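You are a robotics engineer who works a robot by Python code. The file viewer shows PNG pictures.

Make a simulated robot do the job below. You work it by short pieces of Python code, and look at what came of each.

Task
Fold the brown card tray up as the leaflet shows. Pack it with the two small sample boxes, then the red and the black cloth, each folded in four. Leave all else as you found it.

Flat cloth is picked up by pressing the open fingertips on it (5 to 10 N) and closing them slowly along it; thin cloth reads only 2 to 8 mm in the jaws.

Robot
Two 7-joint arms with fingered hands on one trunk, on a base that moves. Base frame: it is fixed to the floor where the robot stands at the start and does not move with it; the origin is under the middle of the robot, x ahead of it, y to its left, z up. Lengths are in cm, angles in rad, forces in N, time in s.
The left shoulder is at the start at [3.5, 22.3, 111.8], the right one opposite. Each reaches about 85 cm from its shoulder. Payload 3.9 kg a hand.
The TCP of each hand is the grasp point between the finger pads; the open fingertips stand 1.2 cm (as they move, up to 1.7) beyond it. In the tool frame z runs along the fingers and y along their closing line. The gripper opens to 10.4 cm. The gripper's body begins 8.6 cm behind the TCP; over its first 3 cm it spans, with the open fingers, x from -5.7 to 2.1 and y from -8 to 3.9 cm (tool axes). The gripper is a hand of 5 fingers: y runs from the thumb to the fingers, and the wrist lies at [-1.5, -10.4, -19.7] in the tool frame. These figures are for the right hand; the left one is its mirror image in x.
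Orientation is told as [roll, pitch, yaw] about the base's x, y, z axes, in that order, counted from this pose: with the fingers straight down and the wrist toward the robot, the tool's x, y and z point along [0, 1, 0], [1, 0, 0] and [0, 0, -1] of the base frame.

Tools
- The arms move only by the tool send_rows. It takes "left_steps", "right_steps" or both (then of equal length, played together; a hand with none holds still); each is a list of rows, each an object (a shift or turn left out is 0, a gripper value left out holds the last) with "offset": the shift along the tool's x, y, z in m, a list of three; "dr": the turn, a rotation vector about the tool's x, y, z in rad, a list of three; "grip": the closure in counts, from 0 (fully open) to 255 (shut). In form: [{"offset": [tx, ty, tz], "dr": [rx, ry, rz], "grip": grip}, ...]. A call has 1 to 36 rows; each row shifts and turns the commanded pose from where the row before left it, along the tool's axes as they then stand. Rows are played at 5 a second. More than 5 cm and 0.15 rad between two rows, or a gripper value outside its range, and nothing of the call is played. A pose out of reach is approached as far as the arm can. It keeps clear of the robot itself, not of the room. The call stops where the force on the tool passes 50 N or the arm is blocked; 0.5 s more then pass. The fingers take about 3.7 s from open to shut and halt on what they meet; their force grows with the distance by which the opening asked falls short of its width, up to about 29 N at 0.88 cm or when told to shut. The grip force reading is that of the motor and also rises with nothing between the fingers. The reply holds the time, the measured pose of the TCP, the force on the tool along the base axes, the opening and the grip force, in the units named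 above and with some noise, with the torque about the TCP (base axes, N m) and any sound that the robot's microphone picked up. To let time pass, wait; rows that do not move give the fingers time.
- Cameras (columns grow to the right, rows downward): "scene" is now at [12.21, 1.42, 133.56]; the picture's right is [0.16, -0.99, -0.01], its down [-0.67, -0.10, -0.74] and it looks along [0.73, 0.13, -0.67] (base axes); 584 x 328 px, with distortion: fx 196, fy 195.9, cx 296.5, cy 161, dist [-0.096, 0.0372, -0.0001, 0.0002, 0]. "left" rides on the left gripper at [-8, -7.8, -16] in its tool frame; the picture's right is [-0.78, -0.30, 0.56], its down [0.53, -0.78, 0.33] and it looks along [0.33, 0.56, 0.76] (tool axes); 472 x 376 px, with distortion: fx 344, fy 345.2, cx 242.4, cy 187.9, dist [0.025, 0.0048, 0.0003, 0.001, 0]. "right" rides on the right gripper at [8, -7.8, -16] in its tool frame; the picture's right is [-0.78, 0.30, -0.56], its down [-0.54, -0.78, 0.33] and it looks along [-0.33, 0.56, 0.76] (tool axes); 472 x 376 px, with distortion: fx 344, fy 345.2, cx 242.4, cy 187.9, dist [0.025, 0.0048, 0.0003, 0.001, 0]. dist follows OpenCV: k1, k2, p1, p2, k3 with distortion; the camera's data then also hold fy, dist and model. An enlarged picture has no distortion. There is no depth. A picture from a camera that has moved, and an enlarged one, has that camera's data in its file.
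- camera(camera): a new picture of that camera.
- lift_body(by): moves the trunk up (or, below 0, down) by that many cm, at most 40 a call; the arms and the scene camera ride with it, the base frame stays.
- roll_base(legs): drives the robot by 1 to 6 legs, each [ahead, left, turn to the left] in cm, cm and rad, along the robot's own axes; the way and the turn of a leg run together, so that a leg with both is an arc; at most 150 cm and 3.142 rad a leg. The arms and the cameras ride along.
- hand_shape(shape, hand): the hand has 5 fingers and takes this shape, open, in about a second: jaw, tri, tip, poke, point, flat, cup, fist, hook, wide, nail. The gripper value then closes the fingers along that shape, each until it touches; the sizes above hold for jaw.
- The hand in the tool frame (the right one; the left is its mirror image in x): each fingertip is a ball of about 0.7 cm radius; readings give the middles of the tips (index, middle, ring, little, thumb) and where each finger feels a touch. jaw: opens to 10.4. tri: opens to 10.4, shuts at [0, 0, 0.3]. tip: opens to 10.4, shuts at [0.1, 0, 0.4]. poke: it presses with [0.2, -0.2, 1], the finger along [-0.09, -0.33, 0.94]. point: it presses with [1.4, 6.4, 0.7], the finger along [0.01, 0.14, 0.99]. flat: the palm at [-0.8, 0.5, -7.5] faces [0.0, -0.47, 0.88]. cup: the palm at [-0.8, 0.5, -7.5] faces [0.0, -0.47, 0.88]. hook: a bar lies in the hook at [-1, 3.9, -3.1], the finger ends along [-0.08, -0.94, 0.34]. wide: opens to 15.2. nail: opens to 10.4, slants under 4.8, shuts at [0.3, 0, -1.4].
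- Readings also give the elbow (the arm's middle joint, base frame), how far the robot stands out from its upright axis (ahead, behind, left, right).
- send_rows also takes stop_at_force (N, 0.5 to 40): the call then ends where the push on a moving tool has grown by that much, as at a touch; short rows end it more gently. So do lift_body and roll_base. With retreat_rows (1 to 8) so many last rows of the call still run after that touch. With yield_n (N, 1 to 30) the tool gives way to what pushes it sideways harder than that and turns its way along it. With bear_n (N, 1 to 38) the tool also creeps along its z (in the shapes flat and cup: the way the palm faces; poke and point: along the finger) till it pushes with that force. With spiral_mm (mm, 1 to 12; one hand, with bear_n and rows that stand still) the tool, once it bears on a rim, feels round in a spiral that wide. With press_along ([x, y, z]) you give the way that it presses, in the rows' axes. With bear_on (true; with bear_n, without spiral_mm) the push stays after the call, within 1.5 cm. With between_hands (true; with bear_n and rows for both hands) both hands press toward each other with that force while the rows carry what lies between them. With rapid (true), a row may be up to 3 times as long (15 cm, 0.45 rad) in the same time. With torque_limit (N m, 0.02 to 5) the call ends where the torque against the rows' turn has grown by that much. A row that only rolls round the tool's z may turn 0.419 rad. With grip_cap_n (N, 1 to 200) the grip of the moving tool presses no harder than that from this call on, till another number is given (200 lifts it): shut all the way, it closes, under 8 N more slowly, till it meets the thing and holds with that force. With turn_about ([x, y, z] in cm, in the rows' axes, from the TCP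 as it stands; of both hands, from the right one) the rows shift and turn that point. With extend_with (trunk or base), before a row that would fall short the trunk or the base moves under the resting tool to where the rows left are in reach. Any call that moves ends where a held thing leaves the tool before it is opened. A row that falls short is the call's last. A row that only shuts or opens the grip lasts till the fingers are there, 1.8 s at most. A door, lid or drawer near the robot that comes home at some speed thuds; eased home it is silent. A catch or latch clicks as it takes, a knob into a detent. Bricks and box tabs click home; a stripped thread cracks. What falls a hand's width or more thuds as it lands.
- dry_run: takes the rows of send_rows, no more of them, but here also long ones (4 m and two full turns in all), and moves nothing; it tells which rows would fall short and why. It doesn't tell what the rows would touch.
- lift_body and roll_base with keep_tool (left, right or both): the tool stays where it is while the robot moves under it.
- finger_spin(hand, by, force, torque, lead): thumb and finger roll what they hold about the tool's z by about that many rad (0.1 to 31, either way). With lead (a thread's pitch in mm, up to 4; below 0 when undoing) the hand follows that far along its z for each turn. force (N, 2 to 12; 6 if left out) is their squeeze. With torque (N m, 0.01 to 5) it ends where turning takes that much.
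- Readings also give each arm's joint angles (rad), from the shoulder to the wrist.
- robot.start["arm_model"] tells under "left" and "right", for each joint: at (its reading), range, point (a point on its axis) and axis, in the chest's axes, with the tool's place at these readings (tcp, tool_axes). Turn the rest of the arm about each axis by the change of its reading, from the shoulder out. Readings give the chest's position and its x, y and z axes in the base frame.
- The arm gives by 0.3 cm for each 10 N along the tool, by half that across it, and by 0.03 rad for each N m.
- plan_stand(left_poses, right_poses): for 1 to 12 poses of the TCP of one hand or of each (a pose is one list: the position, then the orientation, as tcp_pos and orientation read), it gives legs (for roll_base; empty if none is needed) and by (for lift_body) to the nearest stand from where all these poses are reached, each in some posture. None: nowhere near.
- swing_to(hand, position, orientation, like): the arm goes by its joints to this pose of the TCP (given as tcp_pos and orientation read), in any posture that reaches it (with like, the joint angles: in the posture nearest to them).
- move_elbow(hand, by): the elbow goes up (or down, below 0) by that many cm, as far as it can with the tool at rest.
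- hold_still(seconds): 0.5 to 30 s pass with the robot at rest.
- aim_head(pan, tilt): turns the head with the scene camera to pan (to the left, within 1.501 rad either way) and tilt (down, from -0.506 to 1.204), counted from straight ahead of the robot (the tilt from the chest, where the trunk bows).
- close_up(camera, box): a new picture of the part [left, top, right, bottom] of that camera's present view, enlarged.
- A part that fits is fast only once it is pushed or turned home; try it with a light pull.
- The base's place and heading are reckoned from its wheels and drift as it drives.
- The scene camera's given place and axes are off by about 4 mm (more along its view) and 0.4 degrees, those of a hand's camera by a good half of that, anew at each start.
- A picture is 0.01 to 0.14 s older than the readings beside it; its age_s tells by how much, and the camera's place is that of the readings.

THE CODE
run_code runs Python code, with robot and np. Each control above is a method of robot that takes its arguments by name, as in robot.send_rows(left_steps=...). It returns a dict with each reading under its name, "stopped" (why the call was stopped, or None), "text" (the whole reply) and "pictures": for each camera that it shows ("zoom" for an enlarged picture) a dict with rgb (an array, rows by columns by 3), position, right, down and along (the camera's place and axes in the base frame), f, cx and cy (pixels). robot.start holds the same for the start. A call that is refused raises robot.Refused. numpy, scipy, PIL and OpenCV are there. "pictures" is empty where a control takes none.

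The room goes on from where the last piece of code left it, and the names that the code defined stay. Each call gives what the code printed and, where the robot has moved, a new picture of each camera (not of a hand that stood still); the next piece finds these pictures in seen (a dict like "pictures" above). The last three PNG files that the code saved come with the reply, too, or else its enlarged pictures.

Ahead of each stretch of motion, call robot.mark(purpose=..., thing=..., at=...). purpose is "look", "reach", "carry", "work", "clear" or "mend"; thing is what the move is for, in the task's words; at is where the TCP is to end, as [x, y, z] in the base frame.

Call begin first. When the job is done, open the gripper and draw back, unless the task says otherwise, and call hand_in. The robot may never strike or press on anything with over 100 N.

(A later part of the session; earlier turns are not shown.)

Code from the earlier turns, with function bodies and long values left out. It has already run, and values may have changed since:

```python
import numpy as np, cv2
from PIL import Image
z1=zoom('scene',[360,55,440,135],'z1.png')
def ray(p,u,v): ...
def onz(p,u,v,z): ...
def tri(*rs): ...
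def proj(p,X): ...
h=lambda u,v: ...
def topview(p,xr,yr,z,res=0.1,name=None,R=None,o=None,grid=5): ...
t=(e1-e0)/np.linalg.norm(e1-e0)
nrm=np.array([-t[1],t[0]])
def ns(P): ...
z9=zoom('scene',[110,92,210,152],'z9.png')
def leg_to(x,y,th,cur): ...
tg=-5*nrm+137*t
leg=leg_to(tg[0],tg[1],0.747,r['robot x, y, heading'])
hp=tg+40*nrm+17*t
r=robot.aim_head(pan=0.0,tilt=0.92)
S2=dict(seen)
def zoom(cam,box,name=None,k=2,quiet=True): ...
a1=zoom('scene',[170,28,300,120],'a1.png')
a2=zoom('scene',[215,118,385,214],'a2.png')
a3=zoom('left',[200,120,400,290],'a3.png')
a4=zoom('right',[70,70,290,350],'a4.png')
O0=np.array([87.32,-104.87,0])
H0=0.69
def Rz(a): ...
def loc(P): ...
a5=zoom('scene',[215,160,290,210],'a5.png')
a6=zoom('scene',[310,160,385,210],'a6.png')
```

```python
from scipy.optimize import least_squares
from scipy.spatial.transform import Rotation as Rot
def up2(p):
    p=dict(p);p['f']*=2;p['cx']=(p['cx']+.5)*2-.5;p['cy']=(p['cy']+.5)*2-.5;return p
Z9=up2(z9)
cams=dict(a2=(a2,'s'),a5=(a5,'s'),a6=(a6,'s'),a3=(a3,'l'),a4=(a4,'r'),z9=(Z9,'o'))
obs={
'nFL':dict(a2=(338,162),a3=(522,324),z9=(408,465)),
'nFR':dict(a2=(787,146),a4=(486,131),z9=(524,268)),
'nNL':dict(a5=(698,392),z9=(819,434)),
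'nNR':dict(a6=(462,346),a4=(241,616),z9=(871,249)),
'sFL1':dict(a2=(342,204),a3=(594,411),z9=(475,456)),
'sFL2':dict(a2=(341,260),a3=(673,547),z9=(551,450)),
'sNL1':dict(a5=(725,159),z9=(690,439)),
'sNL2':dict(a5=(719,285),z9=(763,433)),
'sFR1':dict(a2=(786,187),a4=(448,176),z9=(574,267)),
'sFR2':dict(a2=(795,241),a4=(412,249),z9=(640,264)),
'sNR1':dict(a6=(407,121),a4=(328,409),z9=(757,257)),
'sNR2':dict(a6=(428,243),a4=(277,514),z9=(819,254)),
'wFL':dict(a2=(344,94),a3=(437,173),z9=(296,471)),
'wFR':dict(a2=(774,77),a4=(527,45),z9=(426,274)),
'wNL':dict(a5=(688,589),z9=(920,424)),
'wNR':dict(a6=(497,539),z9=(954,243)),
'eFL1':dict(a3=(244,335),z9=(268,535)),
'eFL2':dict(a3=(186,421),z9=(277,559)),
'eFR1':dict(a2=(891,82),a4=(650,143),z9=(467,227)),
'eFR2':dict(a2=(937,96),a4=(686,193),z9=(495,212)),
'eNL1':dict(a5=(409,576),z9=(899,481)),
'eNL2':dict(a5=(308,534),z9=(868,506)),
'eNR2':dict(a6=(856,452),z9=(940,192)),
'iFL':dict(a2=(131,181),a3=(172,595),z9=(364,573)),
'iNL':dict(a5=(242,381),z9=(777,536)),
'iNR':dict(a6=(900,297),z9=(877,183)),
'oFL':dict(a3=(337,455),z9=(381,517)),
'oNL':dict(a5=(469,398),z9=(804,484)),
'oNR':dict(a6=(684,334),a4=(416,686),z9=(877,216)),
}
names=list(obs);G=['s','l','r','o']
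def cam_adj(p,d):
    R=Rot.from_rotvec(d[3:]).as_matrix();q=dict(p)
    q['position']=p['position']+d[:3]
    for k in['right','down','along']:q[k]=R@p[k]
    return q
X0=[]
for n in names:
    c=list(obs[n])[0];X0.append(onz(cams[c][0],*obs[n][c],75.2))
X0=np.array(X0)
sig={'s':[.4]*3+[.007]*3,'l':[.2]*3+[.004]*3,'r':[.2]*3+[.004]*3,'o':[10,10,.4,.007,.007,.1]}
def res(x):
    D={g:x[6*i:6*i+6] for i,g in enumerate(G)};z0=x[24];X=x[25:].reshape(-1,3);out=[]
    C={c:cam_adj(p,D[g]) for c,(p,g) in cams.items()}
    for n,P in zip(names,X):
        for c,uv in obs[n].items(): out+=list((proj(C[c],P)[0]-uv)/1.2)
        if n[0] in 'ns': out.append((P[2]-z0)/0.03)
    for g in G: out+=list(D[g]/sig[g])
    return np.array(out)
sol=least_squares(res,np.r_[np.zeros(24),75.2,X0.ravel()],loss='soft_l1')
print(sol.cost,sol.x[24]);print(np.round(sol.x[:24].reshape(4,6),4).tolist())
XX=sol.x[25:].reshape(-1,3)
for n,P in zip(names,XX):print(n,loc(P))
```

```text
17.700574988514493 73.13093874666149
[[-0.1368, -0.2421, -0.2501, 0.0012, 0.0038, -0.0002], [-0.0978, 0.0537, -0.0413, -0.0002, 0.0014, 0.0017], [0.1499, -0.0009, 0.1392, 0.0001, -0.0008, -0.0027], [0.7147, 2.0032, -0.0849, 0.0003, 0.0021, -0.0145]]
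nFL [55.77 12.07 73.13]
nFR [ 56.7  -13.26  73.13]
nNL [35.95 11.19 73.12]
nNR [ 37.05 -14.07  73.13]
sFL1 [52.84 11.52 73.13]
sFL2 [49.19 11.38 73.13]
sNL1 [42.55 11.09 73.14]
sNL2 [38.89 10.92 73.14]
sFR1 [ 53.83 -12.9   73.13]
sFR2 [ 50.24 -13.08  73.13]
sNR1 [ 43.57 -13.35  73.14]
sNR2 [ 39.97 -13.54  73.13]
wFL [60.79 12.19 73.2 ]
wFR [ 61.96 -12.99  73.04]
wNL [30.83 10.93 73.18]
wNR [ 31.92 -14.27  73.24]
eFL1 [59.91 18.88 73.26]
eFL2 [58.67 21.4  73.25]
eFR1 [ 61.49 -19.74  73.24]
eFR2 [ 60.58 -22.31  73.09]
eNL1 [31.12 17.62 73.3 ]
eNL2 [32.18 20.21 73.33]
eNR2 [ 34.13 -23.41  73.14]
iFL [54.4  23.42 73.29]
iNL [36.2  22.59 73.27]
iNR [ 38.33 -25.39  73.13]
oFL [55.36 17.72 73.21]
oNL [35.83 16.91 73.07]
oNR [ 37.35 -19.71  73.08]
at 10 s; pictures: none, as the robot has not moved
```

```python
PT=dict(zip(names,XX))
cen=(PT['nFL']+PT['nFR']+PT['nNL']+PT['nNR'])/4
ey=(PT['nFL']-PT['nFR']+PT['nNL']-PT['nNR']);TH=np.arctan2(ey[1],ey[0])-np.pi/2
TO=np.array([cen[0],cen[1],0.]);RT=Rz(TH);print(TO,TH,loc(cen))
def toT(P): return (np.array(P,float)-TO)@RT
def frT(P): return np.array(P,float)@RT.T+TO
for n in names: print(n,toT(PT[n]),end='; ')
print()
CORR={g:sol.x[6*i:6*i+6] for i,g in enumerate(G)}
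A5=cam_adj(a5,CORR['s']);A6=cam_adj(a6,CORR['s']);A1=cam_adj(a1,CORR['s']);SS=cam_adj(S2['scene'],CORR['s'])
for p_,uv in[(A5,(0,572)),(A5,(300,557)),(A6,(860,473)),(A6,(1160,462)),(A1,(1006,624)),(A1,(740,636)),(SS,(426,193)),(SS,(367,63)),(SS,(361,106)),(SS,(313,92)),(SS,(343,92)),(SS,(150,201)),(SS,(172,148))]: print(uv,toT(onz(p_,*uv,72.9)))
print(toT(tri(ray(A1,988,41),ray(z1,353,29))[0]))
R0=np.array([[0,1,0],[1,0,0],[0,0,-1.]])
def Rof(o): return Rot.from_euler('xyz',o).as_matrix()@R0
def oriof(R): return Rot.from_matrix(R@R0.T).as_euler('xyz')
def Rt(yaw=0,pitch=0,roll=0):
    # tool orientation in the tray frame; degrees. pitch>0: fingers point toward the wrist side
    return Rot.from_euler('xyz',[roll,pitch,yaw],degrees=True).as_matrix()@R0
ST=dict(r)
def upd(r):
    global ST
    ST.update({k:v for k,v in r.items() if k not in('pictures',)});return r
def pose(hd): return toT(ST[hd+'_tcp_pos']),RT.T@Rof(ST[hd+'_orientation'])
def tips(hd):
    p,R=pose(hd);return p+np.array(ST[hd+'_fingertips'])@R.T
def show(hs=('left','right')):
    print('t',ST['time'],'stopped',ST['stopped'])
    for hd in hs:
        p,R=pose(hd)
        print(hd,p,'ypr',Rot.from_matrix(R@R0.T).as_euler('xyz',degrees=True)[::-1].round(1),'F',np.array(ST[hd+'_force'])@RT,'w',ST[hd+'_width'],'gf',ST[hd+'_gripper_force'],'q',np.round(ST[hd+'_joint angles'],2))
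    for l in ST['text'].split('\n'):
        if any(w in l for w in['sound','touch','feel','heard','click','short','stop']):print('  >',l)
AM=robot.start['arm_model']
def fk(hd,q,pts=False):
    m=AM[hd];R=np.eye(3);o=np.zeros(3);J=[]
    for i in range(7):
        a=np.array(m['axis'][i]);p=np.array(m['point'][i]);J.append(R@p+o)
        Ri=Rot.from_rotvec(a/np.linalg.norm(a)*(q[i]-m['at'][i])).as_matrix()
        o=o+R@(p-Ri@p);R=R@Ri
    P=R@np.array(m['tcp'])+o;Rr=R@np.array(m['tool_axes']).T
    return (P,Rr,np.array(J)) if pts else (P,Rr)
def chest(dz=0): return toT(ST['chest position'])+[0,0,dz],RT.T@np.array(ST['chest axes']).T
def fkT(hd,q,dz=0):
    c,C=chest(dz);P,R,J=fk(hd,q,True);return c+C@P,C@R,c+J@C.T
def ik(hd,P,R,q0=None,dz=0):
    q0=np.array(ST[hd+'_joint angles'] if q0 is None else q0);rg=np.array(AM[hd]['range'])
    def f(q):
        p,r_,_=fkT(hd,q,dz);return np.r_[p-P,30*Rot.from_matrix(r_@R.T).as_rotvec(),0.05*(q-q0),2*np.maximum(0,0.2-np.minimum(q-rg[:,0],rg[:,1]-q))]
    s=least_squares(f,np.clip(q0,rg[:,0]+.03,rg[:,1]-.03),bounds=(rg[:,0]+.02,rg[:,1]-.02))
    return s.x,np.linalg.norm(s.fun[:6])
show();print(fkT('right',ST['right_joint angles'])[0],chest()[0])
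```

```text
[123.73 -76.14   0.  ] 0.7301635015587644 [46.36 -1.02 73.13]
nFL [ 9.92 12.7  73.13]; nFR [  9.84 -12.65  73.13]; nNL [-9.92 12.62 73.12]; nNR [ -9.84 -12.67  73.13]; sFL1 [ 6.98 12.27 73.13]; sFL2 [ 3.33 12.27 73.13]; sNL1 [-3.33 12.25 73.14]; sNL2 [-6.99 12.23 73.14]; sFR1 [  6.98 -12.17  73.13]; sFR2 [  3.38 -12.21  73.13]; sNR1 [ -3.29 -12.21  73.14]; sNR2 [ -6.89 -12.25  73.13]; wFL [14.94 12.62 73.2 ]; wFR [ 15.1  -12.59  73.04]; wNL [-15.04  12.56  73.18]; wNR [-14.97 -12.66  73.24]; eFL1 [14.34 19.34 73.26]; eFL2 [13.2  21.9  73.25]; eFR1 [ 14.36 -19.31  73.24]; eFR2 [ 13.35 -21.84  73.09]; eNL1 [-14.48  19.23  73.3 ]; eNL2 [-13.32  21.78  73.33]; eNR2 [-13.12 -21.89  73.14]; iFL [ 9.01 24.09 73.29]; iNL [-9.2  24.   73.27]; iNR [ -9.   -24.03  73.13]; oFL [ 9.74 18.36 73.21]; oNL [-9.81 18.34 73.07]; oNR [ -9.76 -18.32  73.08]; 
(0, 572) [-13.78  29.23  72.9 ]
(300, 557) [-13.72  22.04  72.9 ]
(860, 473) [-13.57 -21.95  72.9 ]
(1160, 462) [-13.61 -29.4   72.9 ]
(1006, 624) [23.15  0.03 72.9 ]
(740, 636) [22.9 16.7 72.9]
(426, 193) [-13.56 -41.44  72.9 ]
(367, 63) [ 61.08 -39.83  72.9 ]
(361, 106) [ 27.74 -28.61  72.9 ]
(313, 92) [37.74 -8.55 72.9 ]
(343, 92) [ 37.29 -22.38  72.9 ]
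(150, 201) [-12.38  48.99  72.9 ]
(172, 148) [ 8.84 47.8  72.9 ]
[37.77  0.15 99.71]
t 10.5 stopped None
left [ 0.02 14.08 89.46] ypr [-2.4  0.1  0. ] F [-0.26 -0.44 -0.1 ] w 10.36 gf 0.0 q [ 1.13  0.71 -1.05  2.18  0.69 -1.7   1.18]
right [ -6.97 -16.22  85.9 ] ypr [-2.4  0.1  0. ] F [-0.07  0.07  0.2 ] w 10.36 gf 0.0 q [ 0.63  0.68 -0.65  2.39  0.47 -1.82  0.94]
[ -7.08 -16.19  85.99] [-46.7    2.58 112.13]
at 10 s; pictures: none, as the robot has not moved
```

```python
for dz in(0,10):
  print('dz',dz)
  for hd,P,R in[('left',[0,7,74],Rt(-20)),('left',[0,7,74],Rt(-45)),('right',[13.5,-6,73.5],Rt(0)),('right',[13.5,-6,73.5],Rt(20)),('right',[13.5,-6,74.5],Rt(0,20)),('right',[-11,-6,72],Rt(0,-25)),('right',[-14,-6,73.5],Rt(0)),('right',[-3,-6,78],Rt(0)),
     ('right',[0,-26,74],Rt(90)),('right',[0,-22,74],Rt(90)),('right',[0,-10,80],Rt(90)),('right',[0,-22,74],Rt(-90)),('right',[-10,-20,76],Rt(45)),('right',[10,-20,76],Rt(45)),('left',[0,22,74],Rt(-90)),('left',[0,10,80],Rt(-90))]:
    q,e=ik(hd,np.array(P),R,dz=dz);print(hd,P,Rot.from_matrix(R@R0.T).as_euler('xyz',degrees=True)[::-1].round(0),q,round(e,2),'elbow',fkT(hd,q,dz)[2][3])
```

```text
dz 0
left [0, 7, 74] [-20.   0.   0.] [ 0.93  0.59 -1.29  1.92  0.43 -1.24  1.  ] 0.0 elbow [-19.77  40.41  93.35]
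left [0, 7, 74] [-45.   0.   0.] [ 0.96  0.66 -1.28  1.86  0.75 -0.97  0.46] 0.0 elbow [-19.98  42.46  95.03]
right [13.5, -6, 73.5] [0. 0. 0.] [ 0.87  0.21 -0.87  1.34  0.27 -1.25  0.75] 0.0 elbow [-20.41 -26.35  89.72]
right [13.5, -6, 73.5] [20.  0.  0.] [ 0.87  0.27 -0.84  1.32  0.52 -1.11  0.33] 0.0 elbow [-20.59 -28.14  90.13]
right [13.5, -6, 74.5] [ 0. 20.  0.] [ 1.05  0.07 -0.78  0.97  0.5  -1.45  0.53] 0.0 elbow [-16.17 -21.82  94.2 ]
right [-11, -6, 72] [  0. -25.   0.] [ 0.28  0.57 -1.24  2.18 -0.67 -1.37  1.33] 0.0 elbow [-38.23 -36.26  83.96]
right [-14, -6, 73.5] [0. 0. 0.] [ 0.39  0.5  -1.07  2.3  -0.07 -1.68  1.09] 0.0 elbow [-34.65 -34.47  83.91]
right [-3, -6, 78] [0. 0. 0.] [ 0.64  0.41 -0.92  2.07  0.18 -1.66  0.96] 0.0 elbow [-27.01 -32.13  86.44]
right [0, -26, 74] [90.  0.  0.] [ 0.64  0.59 -0.31  1.36  1.32 -1.67 -1.37] 0.0 elbow [-28.44 -38.11  89.28]
right [0, -22, 74] [90.  0.  0.] [ 0.64  0.55 -0.37  1.42  1.3  -1.63 -1.29] 0.0 elbow [-28.05 -36.99  88.68]
right [0, -10, 80] [90.  0.  0.] [ 0.76  0.41 -0.53  1.6   1.25 -1.63 -0.94] 0.0 elbow [-24.03 -32.87  89.08]
right [0, -22, 74] [-90.   0.   0.] [ 0.46 -0.27 -0.03  1.6  -0.95 -1.89  1.3 ] 0.01 elbow [-29.94 -11.59  83.26]
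right [-10, -20, 76] [45.  0.  0.] [ 0.32  1.06 -0.59  2.17  1.   -0.96 -0.03] 0.0 elbow [-39.41 -48.09  95.67]
right [10, -20, 76] [45.  0.  0.] [ 0.76  0.53 -0.52  1.4   1.03 -1.22 -0.49] 0.0 elbow [-25.12 -36.28  90.4 ]
left [0, 22, 74] [-90.   0.   0.] [ 0.69  0.76 -0.67  1.56  1.49 -1.35 -1.11] 0.0 elbow [-25.74  45.62  92.37]
left [0, 10, 80] [-90.   0.   0.] [ 0.89  0.59 -0.84  1.67  1.4  -1.35 -0.75] 0.0 elbow [-20.06  40.72  93.27]
dz 10
left [0, 7, 74] [-20.   0.   0.] [ 0.8   0.53 -1.37  1.69  0.26 -1.01  1.04] 0.0 elbow [-21.82  38.84 100.05]
left [0, 7, 74] [-45.   0.   0.] [ 0.88  0.6  -1.42  1.62  0.63 -0.72  0.48] 0.0 elbow [-20.8   40.62 102.36]
right [13.5, -6, 73.5] [0. 0. 0.] [ 0.79  0.15 -0.92  1.07  0.19 -0.97  0.78] 0.0 elbow [-21.88 -24.11  97.76]
right [13.5, -6, 73.5] [20.  0.  0.] [ 0.81  0.2  -0.9   1.05  0.49 -0.83  0.29] 0.0 elbow [-21.74 -25.82  98.26]
right [13.5, -6, 74.5] [ 0. 20.  0.] [ 1.   -0.03 -0.79  0.64  0.46 -1.15  0.46] 0.0 elbow [-17.01 -18.73 102.88]
right [-11, -6, 72] [  0. -25.   0.] [ 0.27  0.53 -1.33  1.85 -0.81 -1.2   1.6 ] 0.0 elbow [-38.58 -35.1   93.25]
right [-14, -6, 73.5] [0. 0. 0.] [ 0.27  0.51 -1.11  2.03 -0.2  -1.36  1.16] 0.0 elbow [-38.27 -34.46  92.97]
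right [-3, -6, 78] [0. 0. 0.] [ 0.5   0.41 -0.98  1.87  0.04 -1.38  1.  ] 0.0 elbow [-30.85 -32.06  94.25]
right [0, -26, 74] [90.  0.  0.] [ 0.6   0.5  -0.36  1.1   1.25 -1.51 -1.6 ] 0.0 elbow [-28.58 -35.71  97.45]
right [0, -22, 74] [90.  0.  0.] [ 0.59  0.47 -0.41  1.17  1.24 -1.47 -1.51] 0.0 elbow [-28.58 -34.66  96.8 ]
right [0, -10, 80] [90.  0.  0.] [ 0.65  0.39 -0.58  1.42  1.19 -1.44 -1.13] 0.0 elbow [-26.4  -31.93  96.75]
right [0, -22, 74] [-90.   0.   0.] [ 0.43 -0.06 -0.25  1.36 -0.62 -1.81  1.66] 0.0 elbow [-31.02 -18.06  91.66]
right [-10, -20, 76] [45.  0.  0.] [ 0.34  1.   -0.85  1.94  0.89 -0.7  -0.07] 0.0 elbow [-38.9  -46.93 103.93]
right [10, -20, 76] [45.  0.  0.] [ 0.69  0.45 -0.55  1.16  1.03 -1.02 -0.68] 0.0 elbow [-26.06 -33.87  98.03]
left [0, 22, 74] [-90.   0.   0.] [ 0.61  0.65 -0.71  1.32  1.45 -1.22 -1.32] 0.0 elbow [-26.41  42.83  99.27]
left [0, 10, 80] [-90.   0.   0.] [ 0.77  0.55 -0.91  1.5   1.35 -1.18 -0.94] 0.0 elbow [-22.    39.55 100.35]
at 10 s; pictures: none, as the robot has not moved
```

```python
from scipy.spatial.transform import Slerp
from scipy.ndimage import gaussian_filter1d
GR={'left':0,'right':0}
def gw(w): return int(np.clip(round(255*(1-w/10.4)),0,255))
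def sample(hd,wps,v=3.0,w=0.11,n=None,blend=0.6,ease=True,start=None):
    p,R=start or pose(hd);Ps=[p];Rs=[R];Gs=[GR[hd]]
    for wp in wps:
        wp=list(wp)+[None]*3
        Ps.append(Ps[-1] if wp[0] is None else np.array(wp[0],float));Rs.append(Rs[-1] if wp[1] is None else wp[1]);Gs.append(Gs[-1] if wp[2] is None else wp[2])
    c=[0]
    for i in range(1,len(Ps)):
        c.append(c[-1]+max(np.linalg.norm(Ps[i]-Ps[i-1])/v,Rot.from_matrix(Rs[i]@Rs[i-1].T).magnitude()/w,abs(Gs[i]-Gs[i-1])/14,1e-3))
    c=np.array(c);need=int(np.ceil(c[-1]+(1.5 if ease else 0)-1e-6))
    N=n or max(need,1)
    u=np.linspace(0,c[-1],1001);Pf=np.stack([np.interp(u,c,np.array(Ps)[:,k]) for k in range(3)],1)
    if blend and len(Ps)>2:
        sg=blend/(c[-1]/1000);m=int(min(1000,4*sg+1))
        ext=np.r_[2*Pf[0]-Pf[m:0:-1],Pf,2*Pf[-1]-Pf[-2:-m-2:-1]]
        Pf=gaussian_filter1d(ext,sg,axis=0,mode='nearest')[m:m+1001];Pf[-1]=Ps[-1]
    sp=np.ones(N)
    if ease and N>=4: sp[0]=sp[-1]=0.45;sp[1]=sp[-2]=0.85
    s=np.cumsum(sp)/sp.sum()*c[-1];s[-1]=c[-1];s=np.minimum(s,c[-1])
    sl=Slerp(c,Rot.from_matrix(np.array(Rs)))
    return [(np.array([np.interp(x,u,Pf[:,k]) for k in range(3)]),sl(x).as_matrix(),int(round(np.interp(x,c,Gs)))) for x in s],need
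def torows(hd,seq,start=None):
    p,R=start or pose(hd);rows=[]
    for P,Q,g in seq:
        rows.append(dict(offset=[float(x) for x in R.T@(P-p)/100],dr=[float(x) for x in Rot.from_matrix(R.T@Q).as_rotvec()],grip=int(g)));p,R=P,Q
    return rows
LOG=[]
def play(seqs,dry=False,starts={},**kw):
    a={hd+'_steps':torows(hd,s,starts.get(hd)) for hd,s in seqs.items()}
    if dry:
        print(robot.dry_run(**{k:v[:36] for k,v in a.items()})['text']);return
    N=len(list(a.values())[0])
    for i in range(0,N,36):
        r=upd(robot.send_rows(**{k:v[i:i+36] for k,v in a.items()},**kw));LOG.append(r['text'])
        for hd in seqs: GR[hd]=a[hd+'_steps'][min(i+35,N-1)]['grip']
        if r['stopped']: break
    return r
def mv(left=None,right=None,v=3.0,w=0.11,n=None,blend=0.6,ease=True,dry=False,hold=0,**kw):
    W={k:x for k,x in(('left',left),('right',right)) if x is not None}
    N=n or max(sample(k,x,v,w,None,blend,ease)[1] for k,x in W.items())
    seqs={k:sample(k,x,v,w,N,blend,ease)[0] for k,x in W.items()}
    for k in seqs: seqs[k]+= [seqs[k][-1]]*hold
    return play(seqs,dry,**kw)
def mark(purpose,thing,P): robot.mark(purpose=purpose,thing=thing,at=[round(float(x),1) for x in frT(P)])
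def pic(cam): return robot.camera(camera=cam)['pictures'][cam]
mark('reach','brown card tray',[13.5,-5,78])
upd(robot.hand_shape(shape='nail',hand='right'));print(ST['right_fingertips'])
mv(left=[([-0.5,8.5,77.5],Rt(-25),gw(6))],right=[([4,-9,83],Rt(5),gw(7)),([13.5,-6,78],Rt(5),gw(4))])
show();print(ST['left_fingertips'],ST['right_fingertips'])
```

```text
[[0.08, 5.75, 0.28], [-0.87, -0.27, -4.33], [-2.44, -0.81, -5.0], [-3.59, -0.92, -5.52], [-0.04, -5.93, 0.18]]
t 15.2 stopped None
left [-0.52  8.48 77.58] ypr [-25.2   0.2   0.1] F [ 0.02 -0.28  0.  ] w 5.94 gf 0.0 q [ 0.96  0.66 -1.24  2.02  0.55 -1.25  0.88]
right [13.49 -5.98 78.12] ypr [ 5.   0.  -0.1] F [0.07 0.07 0.3 ] w 4.07 gf 0.0 q [ 0.91  0.24 -0.83  1.43  0.36 -1.33  0.65]
[[-0.63, 3.67, 0.41], [1.04, 3.66, 0.4], [2.65, 3.84, 0.05], [4.33, 4.08, -1.2], [-0.01, -3.86, 0.35]] [[0.19, 2.71, -1.39], [-0.89, -0.41, -4.7], [-2.52, -0.77, -5.4], [-3.61, -0.82, -6.15], [0.23, -2.71, -1.53]]
at 15 s; pictures: scene, right, left
```

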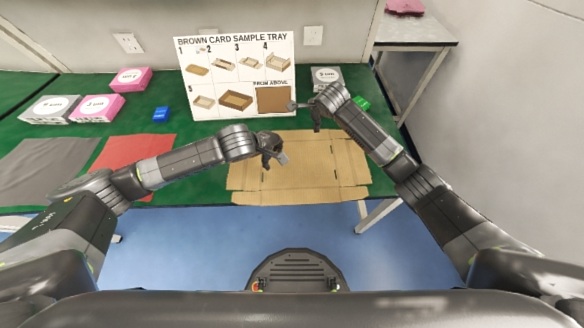

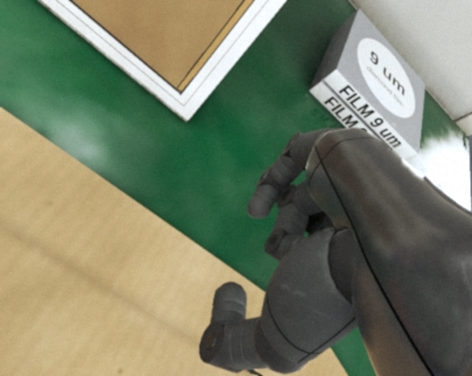

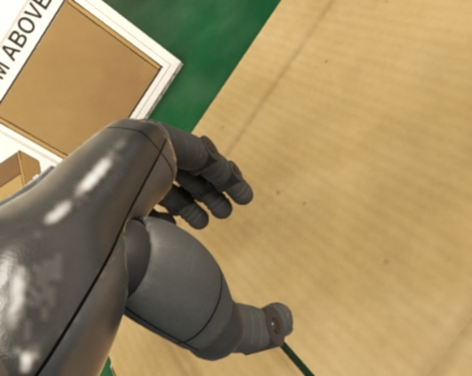

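```python
mark('work','brown card tray (hold the base down)',[-0.5,8.5,74.2])
mv(left=[([-0.5,8.5,73.0],None,None)],v=0.5,ease=False,stop_at_force=3)
show(['left']);print(tips('left'))
def still(hd,n=3): return [dict(offset=[0,0,0],dr=[0,0,0],grip=GR[hd])]*n
upd(robot.send_rows(left_steps=still('left',4),bear_n=12,bear_on=True))
show();print(tips('left'));print(ST['text'])
b1=zoom('right',[170,130,330,376],'b1.png')
```

```text
t 17.5 stopped stopped in row 9 (left hand): the force on the tool changed by as much as was asked; the commanded pose now lies on the row's line, as far along as the tool got
left [-0.53  8.45 74.51] ypr [-25.2   0.1   0.1] F [-0.21 -0.08  1.2 ] w 5.94 gf 0.0 q [ 0.91  0.65 -1.25  1.97  0.48 -1.19  0.88]
  > left_touch: [-, [0.84, 3.52, 1.18], -, -, -]
  > stopped in row 9 (left hand): the force on the tool changed by as much as was asked; the commanded pose now lies on the row's line, as far along as the tool got
[[ 2.53  6.32 74.09]
 [ 3.23  7.83 74.1 ]
 [ 4.08  9.21 74.46]
 [ 5.01 10.63 75.71]
 [-4.03 10.08 74.17]]
t 18.7 stopped None
left [-0.43  8.37 74.48] ypr [-25.1  -0.3   0.1] F [-1.76  1.18 12.2 ] w 5.96 gf 0.1 q [ 0.9   0.65 -1.25  1.96  0.48 -1.18  0.88]
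right [13.44 -5.99 78.14] ypr [ 5.   0.  -0.1] F [-0.14 -0.01  0.1 ] w 4.07 gf 0.0 q [ 0.91  0.24 -0.83  1.43  0.36 -1.33  0.65]
  > left_touch: [[-0.96, 4.09, 1.22], [0.85, 3.5, 1.17], -, -, [-0.47, -4.31, 1.1]]
[[ 2.63  6.25 74.09]
 [ 3.29  7.81 74.04]
 [ 4.17  9.15 74.45]
 [ 5.09 10.56 75.71]
 [-3.98 10.07 74.09]]
time: 18.7
left_tcp_pos: [117.82, -70.19, 74.48]
left_orientation: [0.002, -0.005, 0.292]
left_force: [-2.1, -0.3, 12.2]
left_mean force: [-1.17, -0.14, 9.73]
left_still pressing with: 12
left_moment: [0.06, 0.03, 0.05]
left_width: 5.96
left_gripper_force: 0.1
left_shape: jaw
left_fingertips: [[-0.63, 3.67, 0.41], [1.07, 3.61, 0.46], [2.65, 3.84, 0.05], [4.33, 4.08, -1.2], [0.03, -3.94, 0.37]]
left_touch: [[-0.96, 4.09, 1.22], [0.85, 3.5, 1.17], -, -, [-0.47, -4.31, 1.1]]
left_joint angles: [0.904, 0.651, -1.253, 1.96, 0.478, -1.183, 0.883]
left_elbow: [80.0, -58.6, 93.7]
right_tcp_pos: [137.73, -71.64, 78.14]
right_orientation: [-0.002, 0.0, 0.817]
right_force: [-0.1, -0.1, 0.1]
right_mean force: [0.04, 0.08, 0.09]
right_moment: [0.0, 0.0, 0.0]
right_width: 4.07
right_gripper_force: 0.0
right_shape: nail
right_fingertips: [[0.19, 2.71, -1.39], [-0.89, -0.41, -4.7], [-2.52, -0.77, -5.4], [-3.61, -0.82, -6.15], [0.23, -2.71, -1.53]]
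right_joint angles: [0.909, 0.241, -0.834, 1.429, 0.358, -1.328, 0.646]
right_elbow: [127.3, -109.5, 91.0]
left joints allow a turn about the tool's z of: [3.491, -2.094]
trunk travel left (down, up): [-23.7, 15.4]
robot x, y, heading: [87.32, -104.87, 0.685]
stands out: [67.0, 40.0, 48.0, 36.0]
chest position: [87.11, -105.37, 112.18]
chest axes: [[0.7698, 0.6324, -0.0867], [-0.6348, 0.7727, -0.0004], [0.0667, 0.0554, 0.9962]]
head pan, tilt: [0.0, 0.92]
at 19 s; pictures: scene, left, b1.png
```

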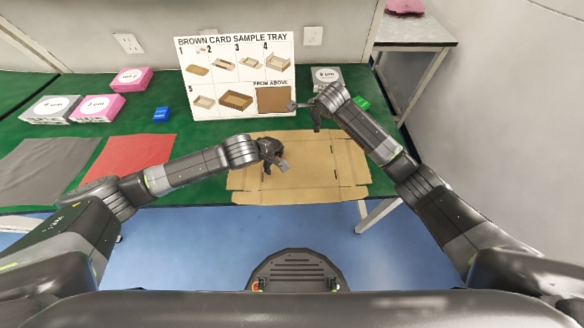

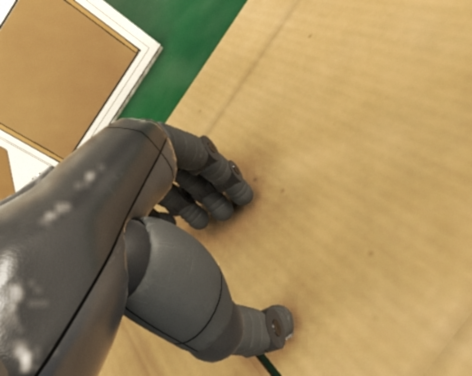

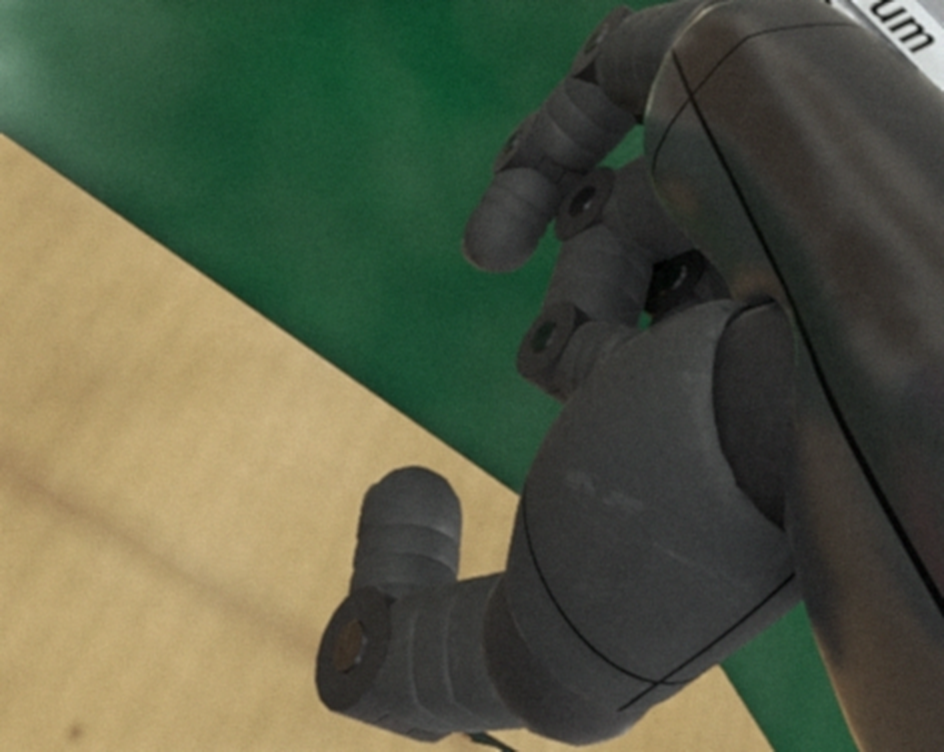

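```python
ZC=73.3
def onT(p,u,v,z): return toT(onz(p,u,v,z))
def projT(p,P): return proj(p,frT(np.atleast_2d(P)))
print(onT(b1,0,133,ZC),onT(b1,519,494,ZC),onT(b1,100,530,ZC))
R=Rt(3,7);ti=np.array(ST['right_fingertips'][0])
P=np.array([16.5,-6,74.6])-R@ti
mark('work','brown card tray (far side wall)',P-[0,0,0.8])
mv(right=[(P,R,None)],v=1.5)
mv(right=[(P-[0,0,1.5],None,None)],v=0.25,ease=False,stop_at_force=2.5)
show();print(tips('right'))
b1=zoom('right',[170,130,330,376],'b1.png')
```

```text
[14.71  2.58 73.3 ] [ 14.84 -11.59  73.3 ] [ 9.35 -3.32 73.3 ]
t 22.2 stopped stopped in row 7 (right hand): the force on the tool changed by as much as was asked; the commanded pose now lies on the row's line, as far along as the tool got
left [-0.38  8.31 74.49] ypr [-25.2  -0.4  -0.1] F [ 0.11 -0.77 13.  ] w 4.99 gf 1.2 q [ 0.9   0.65 -1.25  1.96  0.48 -1.18  0.88]
right [13.69 -6.26 72.68] ypr [2.9 6.7 0.1] F [0.33 0.51 1.  ] w 4.03 gf 0.0 q [ 0.91  0.18 -0.83  1.22  0.39 -1.28  0.61]
  > left_touch: [[-0.81, 3.3, 1.18], [0.81, 3.43, 1.21], -, -, [-0.48, -3.2, 1.07]]
  > right_touch: [[0.56, 2.26, -0.59], -, -, -, -]
  > stopped in row 7 (right hand): the force on the tool changed by as much as was asked; the commanded pose now lies on the row's line, as far along as the tool got
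[[16.53 -6.05 73.8 ]
 [13.87 -7.15 77.39]
 [13.68 -8.8  78.13]
 [13.77 -9.88 78.88]
 [11.15 -6.17 74.49]]
at 22 s; pictures: scene, right, left, b1.png
```

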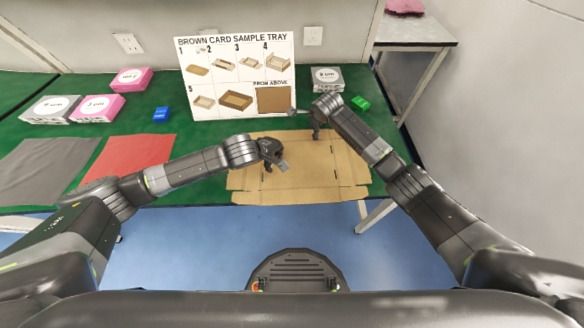

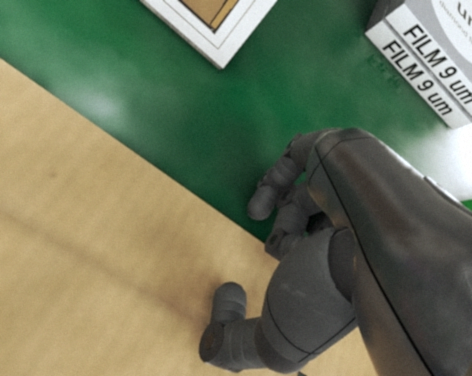

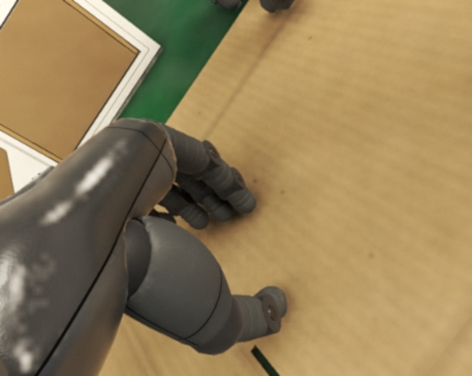

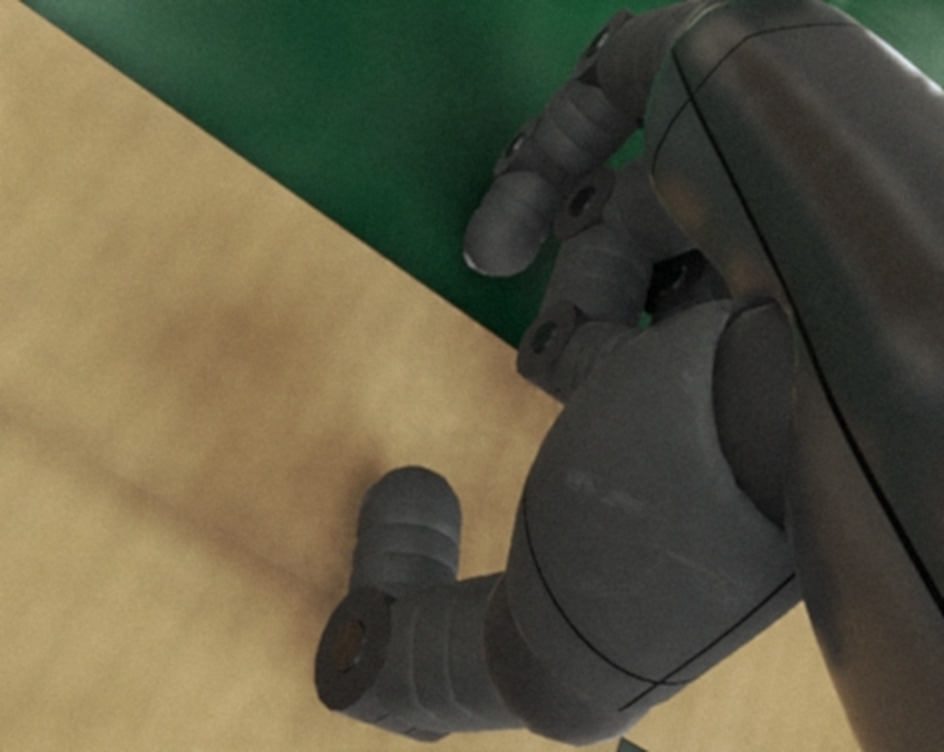

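```python
def touch(hd):
    p,R=pose(hd);out=[]
    for l in ST['text'].split('\n'):
        if l.startswith(hd+'_touch'):
            for i,x in enumerate(eval(l.split(':',1)[1].replace('-,','None,').replace(' -]',' None]'))):
                if x is not None: out.append((i,(p+R@np.array(x)).round(2).tolist()))
    return out
p,R=pose('right')
mv(right=[(p+[-1.7,0,0],None,None)],v=0.22,ease=False,bear_n=3,stop_at_force=8)
show();print(tips('right')[0],touch('right'))
b1=zoom('right',[170,130,330,376],'b1.png')
```

```text
t 24.3 stopped None
left [-0.36  8.3  74.49] ypr [-25.3  -0.1  -0.1] F [-0.34 -0.23 12.  ] w 5.41 gf 0.3 q [ 0.91  0.65 -1.25  1.96  0.49 -1.18  0.88]
right [12.16 -6.37 72.77] ypr [2.9 6.6 0.1] F [ 4.13 -0.48  2.1 ] w 4.27 gf 0.1 q [ 0.87  0.21 -0.83  1.31  0.37 -1.31  0.64]
  > left_touch: [[-0.84, 3.64, 1.25], [0.8, 3.45, 1.23], -, -, [-0.36, -3.72, 1.18]]
  > right_touch: [[0.02, 2.5, -0.81], -, -, -, -]
[15.19 -6.1  73.79] [(0, [14.73, -6.23, 73.29])]
at 24 s; pictures: scene, right, left, b1.png
```

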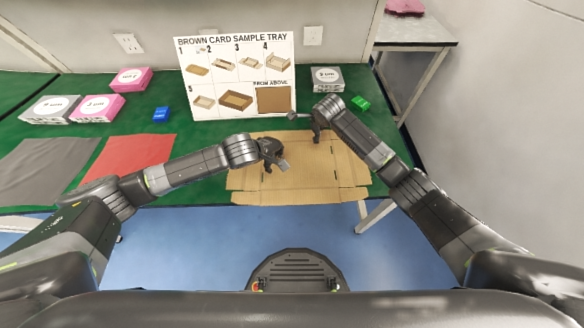

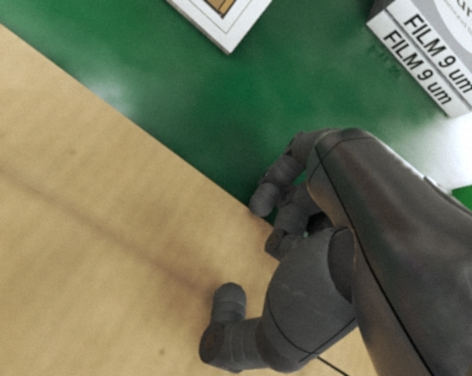

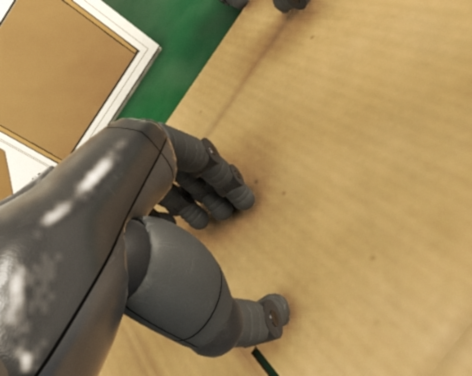

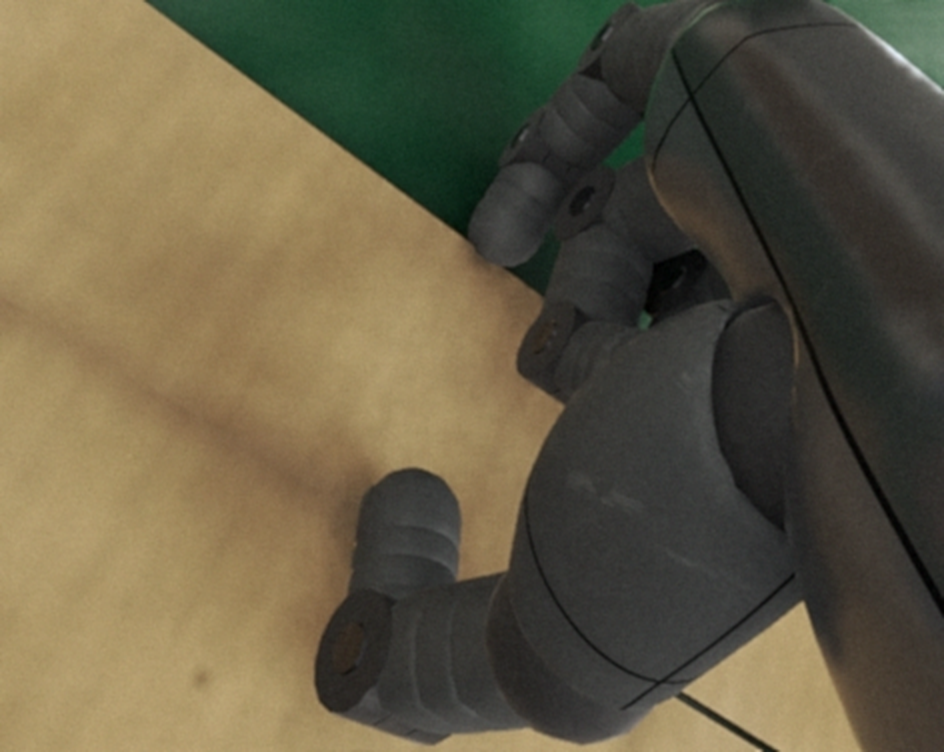

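```python
def arcseq(hd,tipT,centre,axis,r0,r1,a0,a1,Ra,Rb,n,side,g=None):
    # ball centre moves round a crease; side = unit vector along the flat flap (outwards)
    sl=Slerp([0,1],Rot.from_matrix([Ra,Rb]));out=[]
    for s in np.arange(1,n+1)/n:
        a=np.radians(a0+(a1-a0)*s);rr=r0+(r1-r0)*s;R=sl(s).as_matrix()
        B=np.array(centre)+rr*(np.cos(a)*np.array(side)+np.sin(a)*np.array(axis))
        out.append((B-R@tipT,R,GR[hd] if g is None else g))
    return out
TI=np.array([0.19,2.71,-1.39])
p,R=pose('right');B=p+R@TI;C=np.array([9.7,B[1],73.15]);d=B-C
r0=np.hypot(d[0],d[2]);a0=np.degrees(np.arctan2(d[2],d[0]));print(B,r0,a0)
mark('work','brown card tray (far side wall)',[11,-6.4,75])
seq=arcseq('right',TI,C,[0,0,1],r0-0.15,r0-0.25,a0,a0+25,R,Rt(3,17),7,[1,0,0])
play({'right':seq})
show();print(tips('right')[0],touch('right'))
b1=zoom('right',[170,130,330,376],'b1.png');b2=zoom('scene',[215,100,385,214],'b2.png')
```

```text
[15.   -6.05 73.84] 5.345294495624571 7.419235578849068
t 26.1 stopped None
left [-0.41  8.3  74.49] ypr [-25.3  -0.1  -0.1] F [-0.04 -0.5  11.6 ] w 5.63 gf 0.4 q [ 0.91  0.65 -1.25  1.96  0.49 -1.18  0.88]
right [10.86 -6.32 75.18] ypr [ 3.  17.3  0.2] F [ 0.38  0.73 -0.4 ] w 3.94 gf 0.1 q [ 0.96  0.16 -0.8   1.22  0.51 -1.5   0.57]
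  > left_touch: [[-0.9, 3.68, 1.3], [0.83, 3.62, 1.17], -, -, [-0.34, -4.0, 1.22]]
[13.73 -5.98 75.78] []
at 26 s; pictures: scene, right, b1.png, b2.png
```

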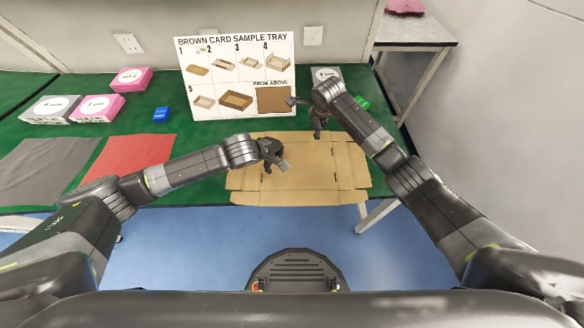

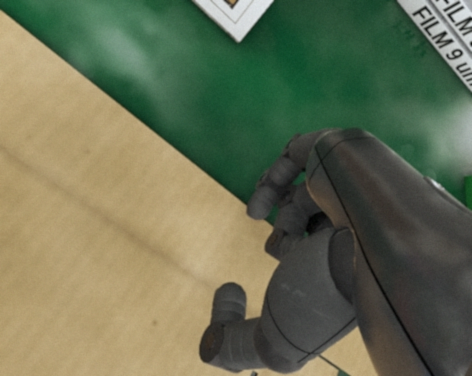

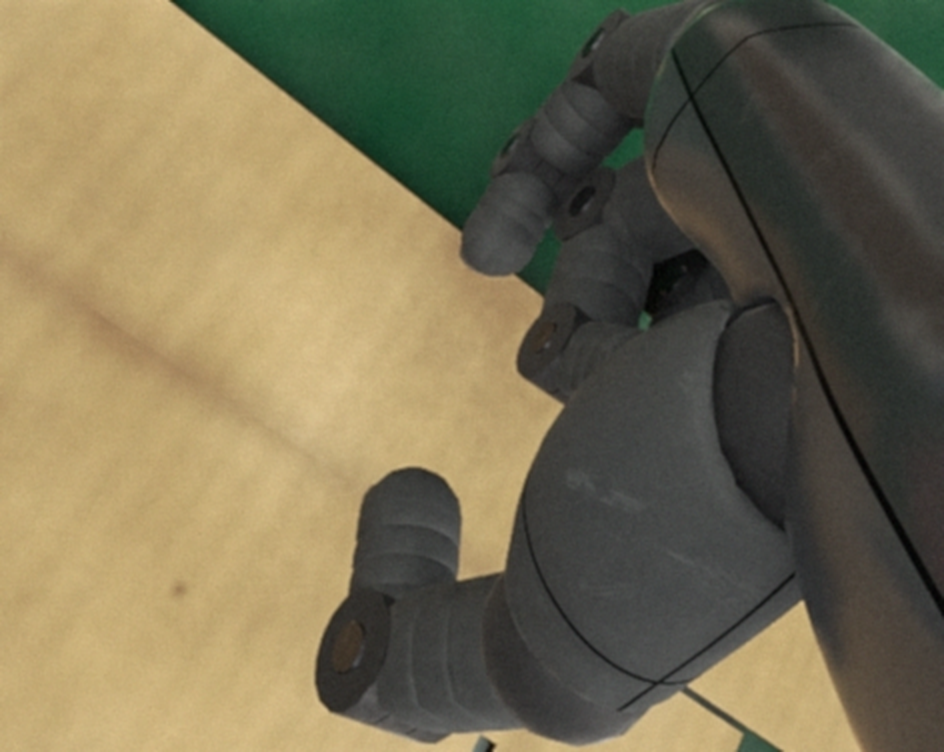

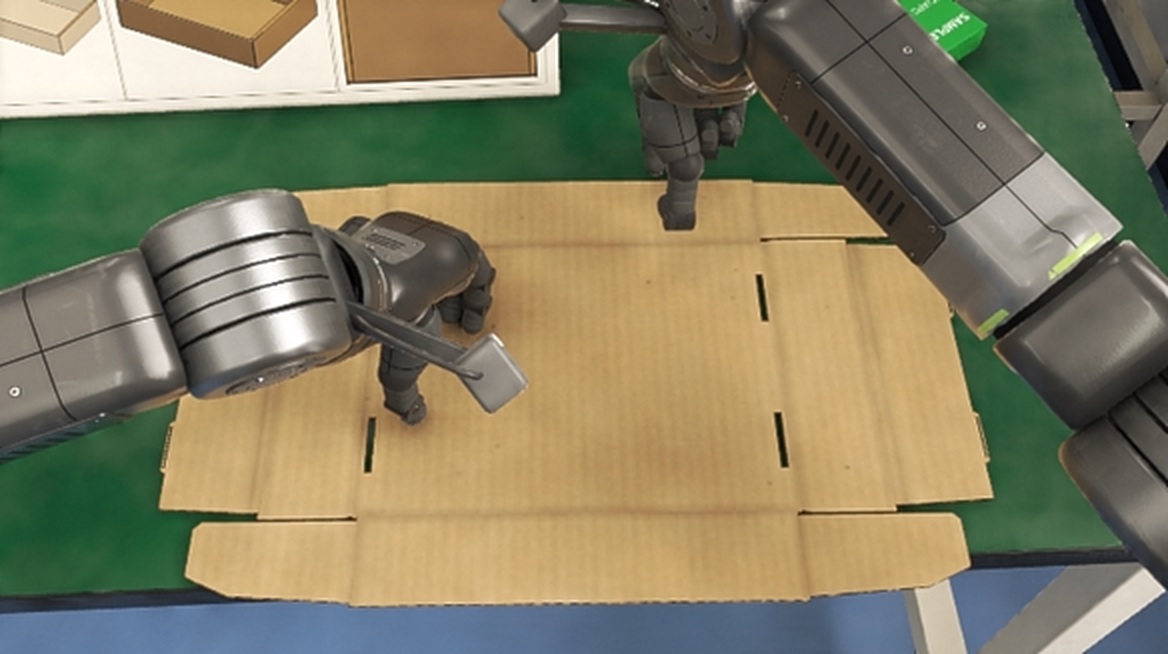

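```python
print(onT(b1,170,0,ZC),onT(b1,460,230,ZC),onT(b1,541,295,ZC))
B2=cam_adj(b2,CORR['s'])
for uv in[(356,519),(799,514),(761,240),(387,184),(752,180),(350,605),(809,600)]:print(onT(B2,*uv,73.13),end=' ')
print()
mark('mend','brown card tray (far side wall)',[12.5,-4.5,73])
upd(robot.send_rows(left_steps=still('left',2),bear_n=24,bear_on=True))
R=Rt(0,15)
P=np.array([15.9,-4.5,74.2])-R@TI
mv(right=[(P+[0,0,0.6],R,None),(P,None,None)],v=1.5,blend=0.4)
mv(right=[(P-[0,0,0.8],None,None)],v=0.2,ease=False,stop_at_force=2)
show();print(tips('right')[0],touch('right'))
```

```text
[14.18  1.14 73.3 ] [13.98 -6.12 73.3 ] [13.9  -8.46 73.3 ]
[-10.1   13.03  73.13] [-10.92 -12.3   73.13] [  8.85 -12.88  73.13] [14.9  12.32 73.13] [ 14.1  -12.98  73.13] [-15.17  13.07  73.13] [-16.   -12.05  73.13] 
t 30.1 stopped stopped in row 4 (right hand): the force on the tool changed by as much as was asked; the commanded pose now lies on the row's line, as far along as the tool got
left [-0.32  8.22 74.46] ypr [-25.3  -0.2  -0.2] F [-0.29  1.33 23.5 ] w 5.61 gf 1.5 q [ 0.91  0.65 -1.25  1.95  0.49 -1.18  0.87]
right [12.99 -4.7  73.13] ypr [ 0.  15.1 -0.4] F [-0.36  0.05  1.4 ] w 4.03 gf 0.0 q [ 0.98  0.08 -0.82  1.07  0.44 -1.39  0.6 ]
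  > left_touch: [[-0.92, 3.56, 1.14], [0.83, 3.53, 1.08], -, -, [-0.35, -4.02, 1.17]]
  > right_touch: [[0.42, 3.15, -0.77], -, -, -, -]
  > stopped in row 4 (right hand): the force on the tool changed by as much as was asked; the commanded pose now lies on the row's line, as far along as the tool got
[15.97 -4.5  73.73] [(0, [16.23, -4.27, 73.05])]
at 30 s; pictures: scene, right
```

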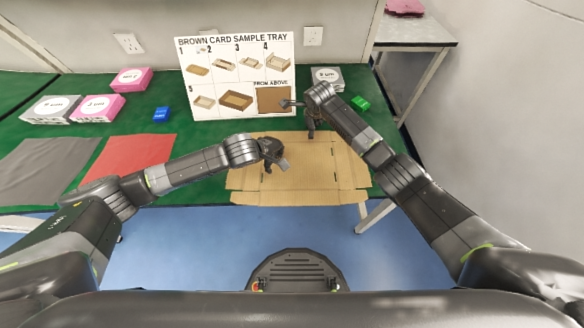

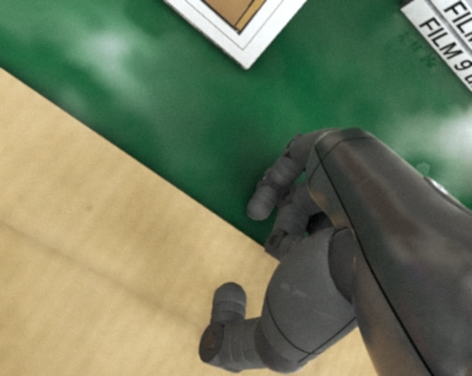

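```python
mark('work','brown card tray (far side wall)',[11.5,-4.7,73])
p,R=pose('right');B=p+R@TI;R2=Rt(0,12)
mv(right=[(B+[-1.5,0,0]-R2@TI,R2,None)],v=0.22,ease=False,bear_n=3,press_along=[float(x) for x in R.T@[0,0,-1]],stop_at_force=8)
show();print(tips('right')[0],touch('right'))
b1=zoom('right',[220,170,310,260],'b1.png')
```

```text
t 32.0 stopped None
left [-0.32  8.22 74.46] ypr [-25.3  -0.2  -0.2] F [-0.86  1.44 24.1 ] w 5.61 gf 0.7 q [ 0.91  0.65 -1.25  1.95  0.49 -1.18  0.87]
right [11.69 -4.69 72.98] ypr [ 0.2 11.9  0.2] F [ 3.2  -0.18  3.1 ] w 4.18 gf 0.0 q [ 0.92  0.13 -0.83  1.21  0.39 -1.39  0.66]
  > left_touch: [[-0.85, 3.6, 1.18], [0.9, 3.51, 1.11], -, -, [-0.38, -4.13, 1.11]]
  > right_touch: [[0.15, 2.96, -0.77], -, -, -, -]
[14.77 -4.59 73.75] [(0, [14.74, -4.53, 73.12])]
at 32 s; pictures: scene, right, b1.png
```

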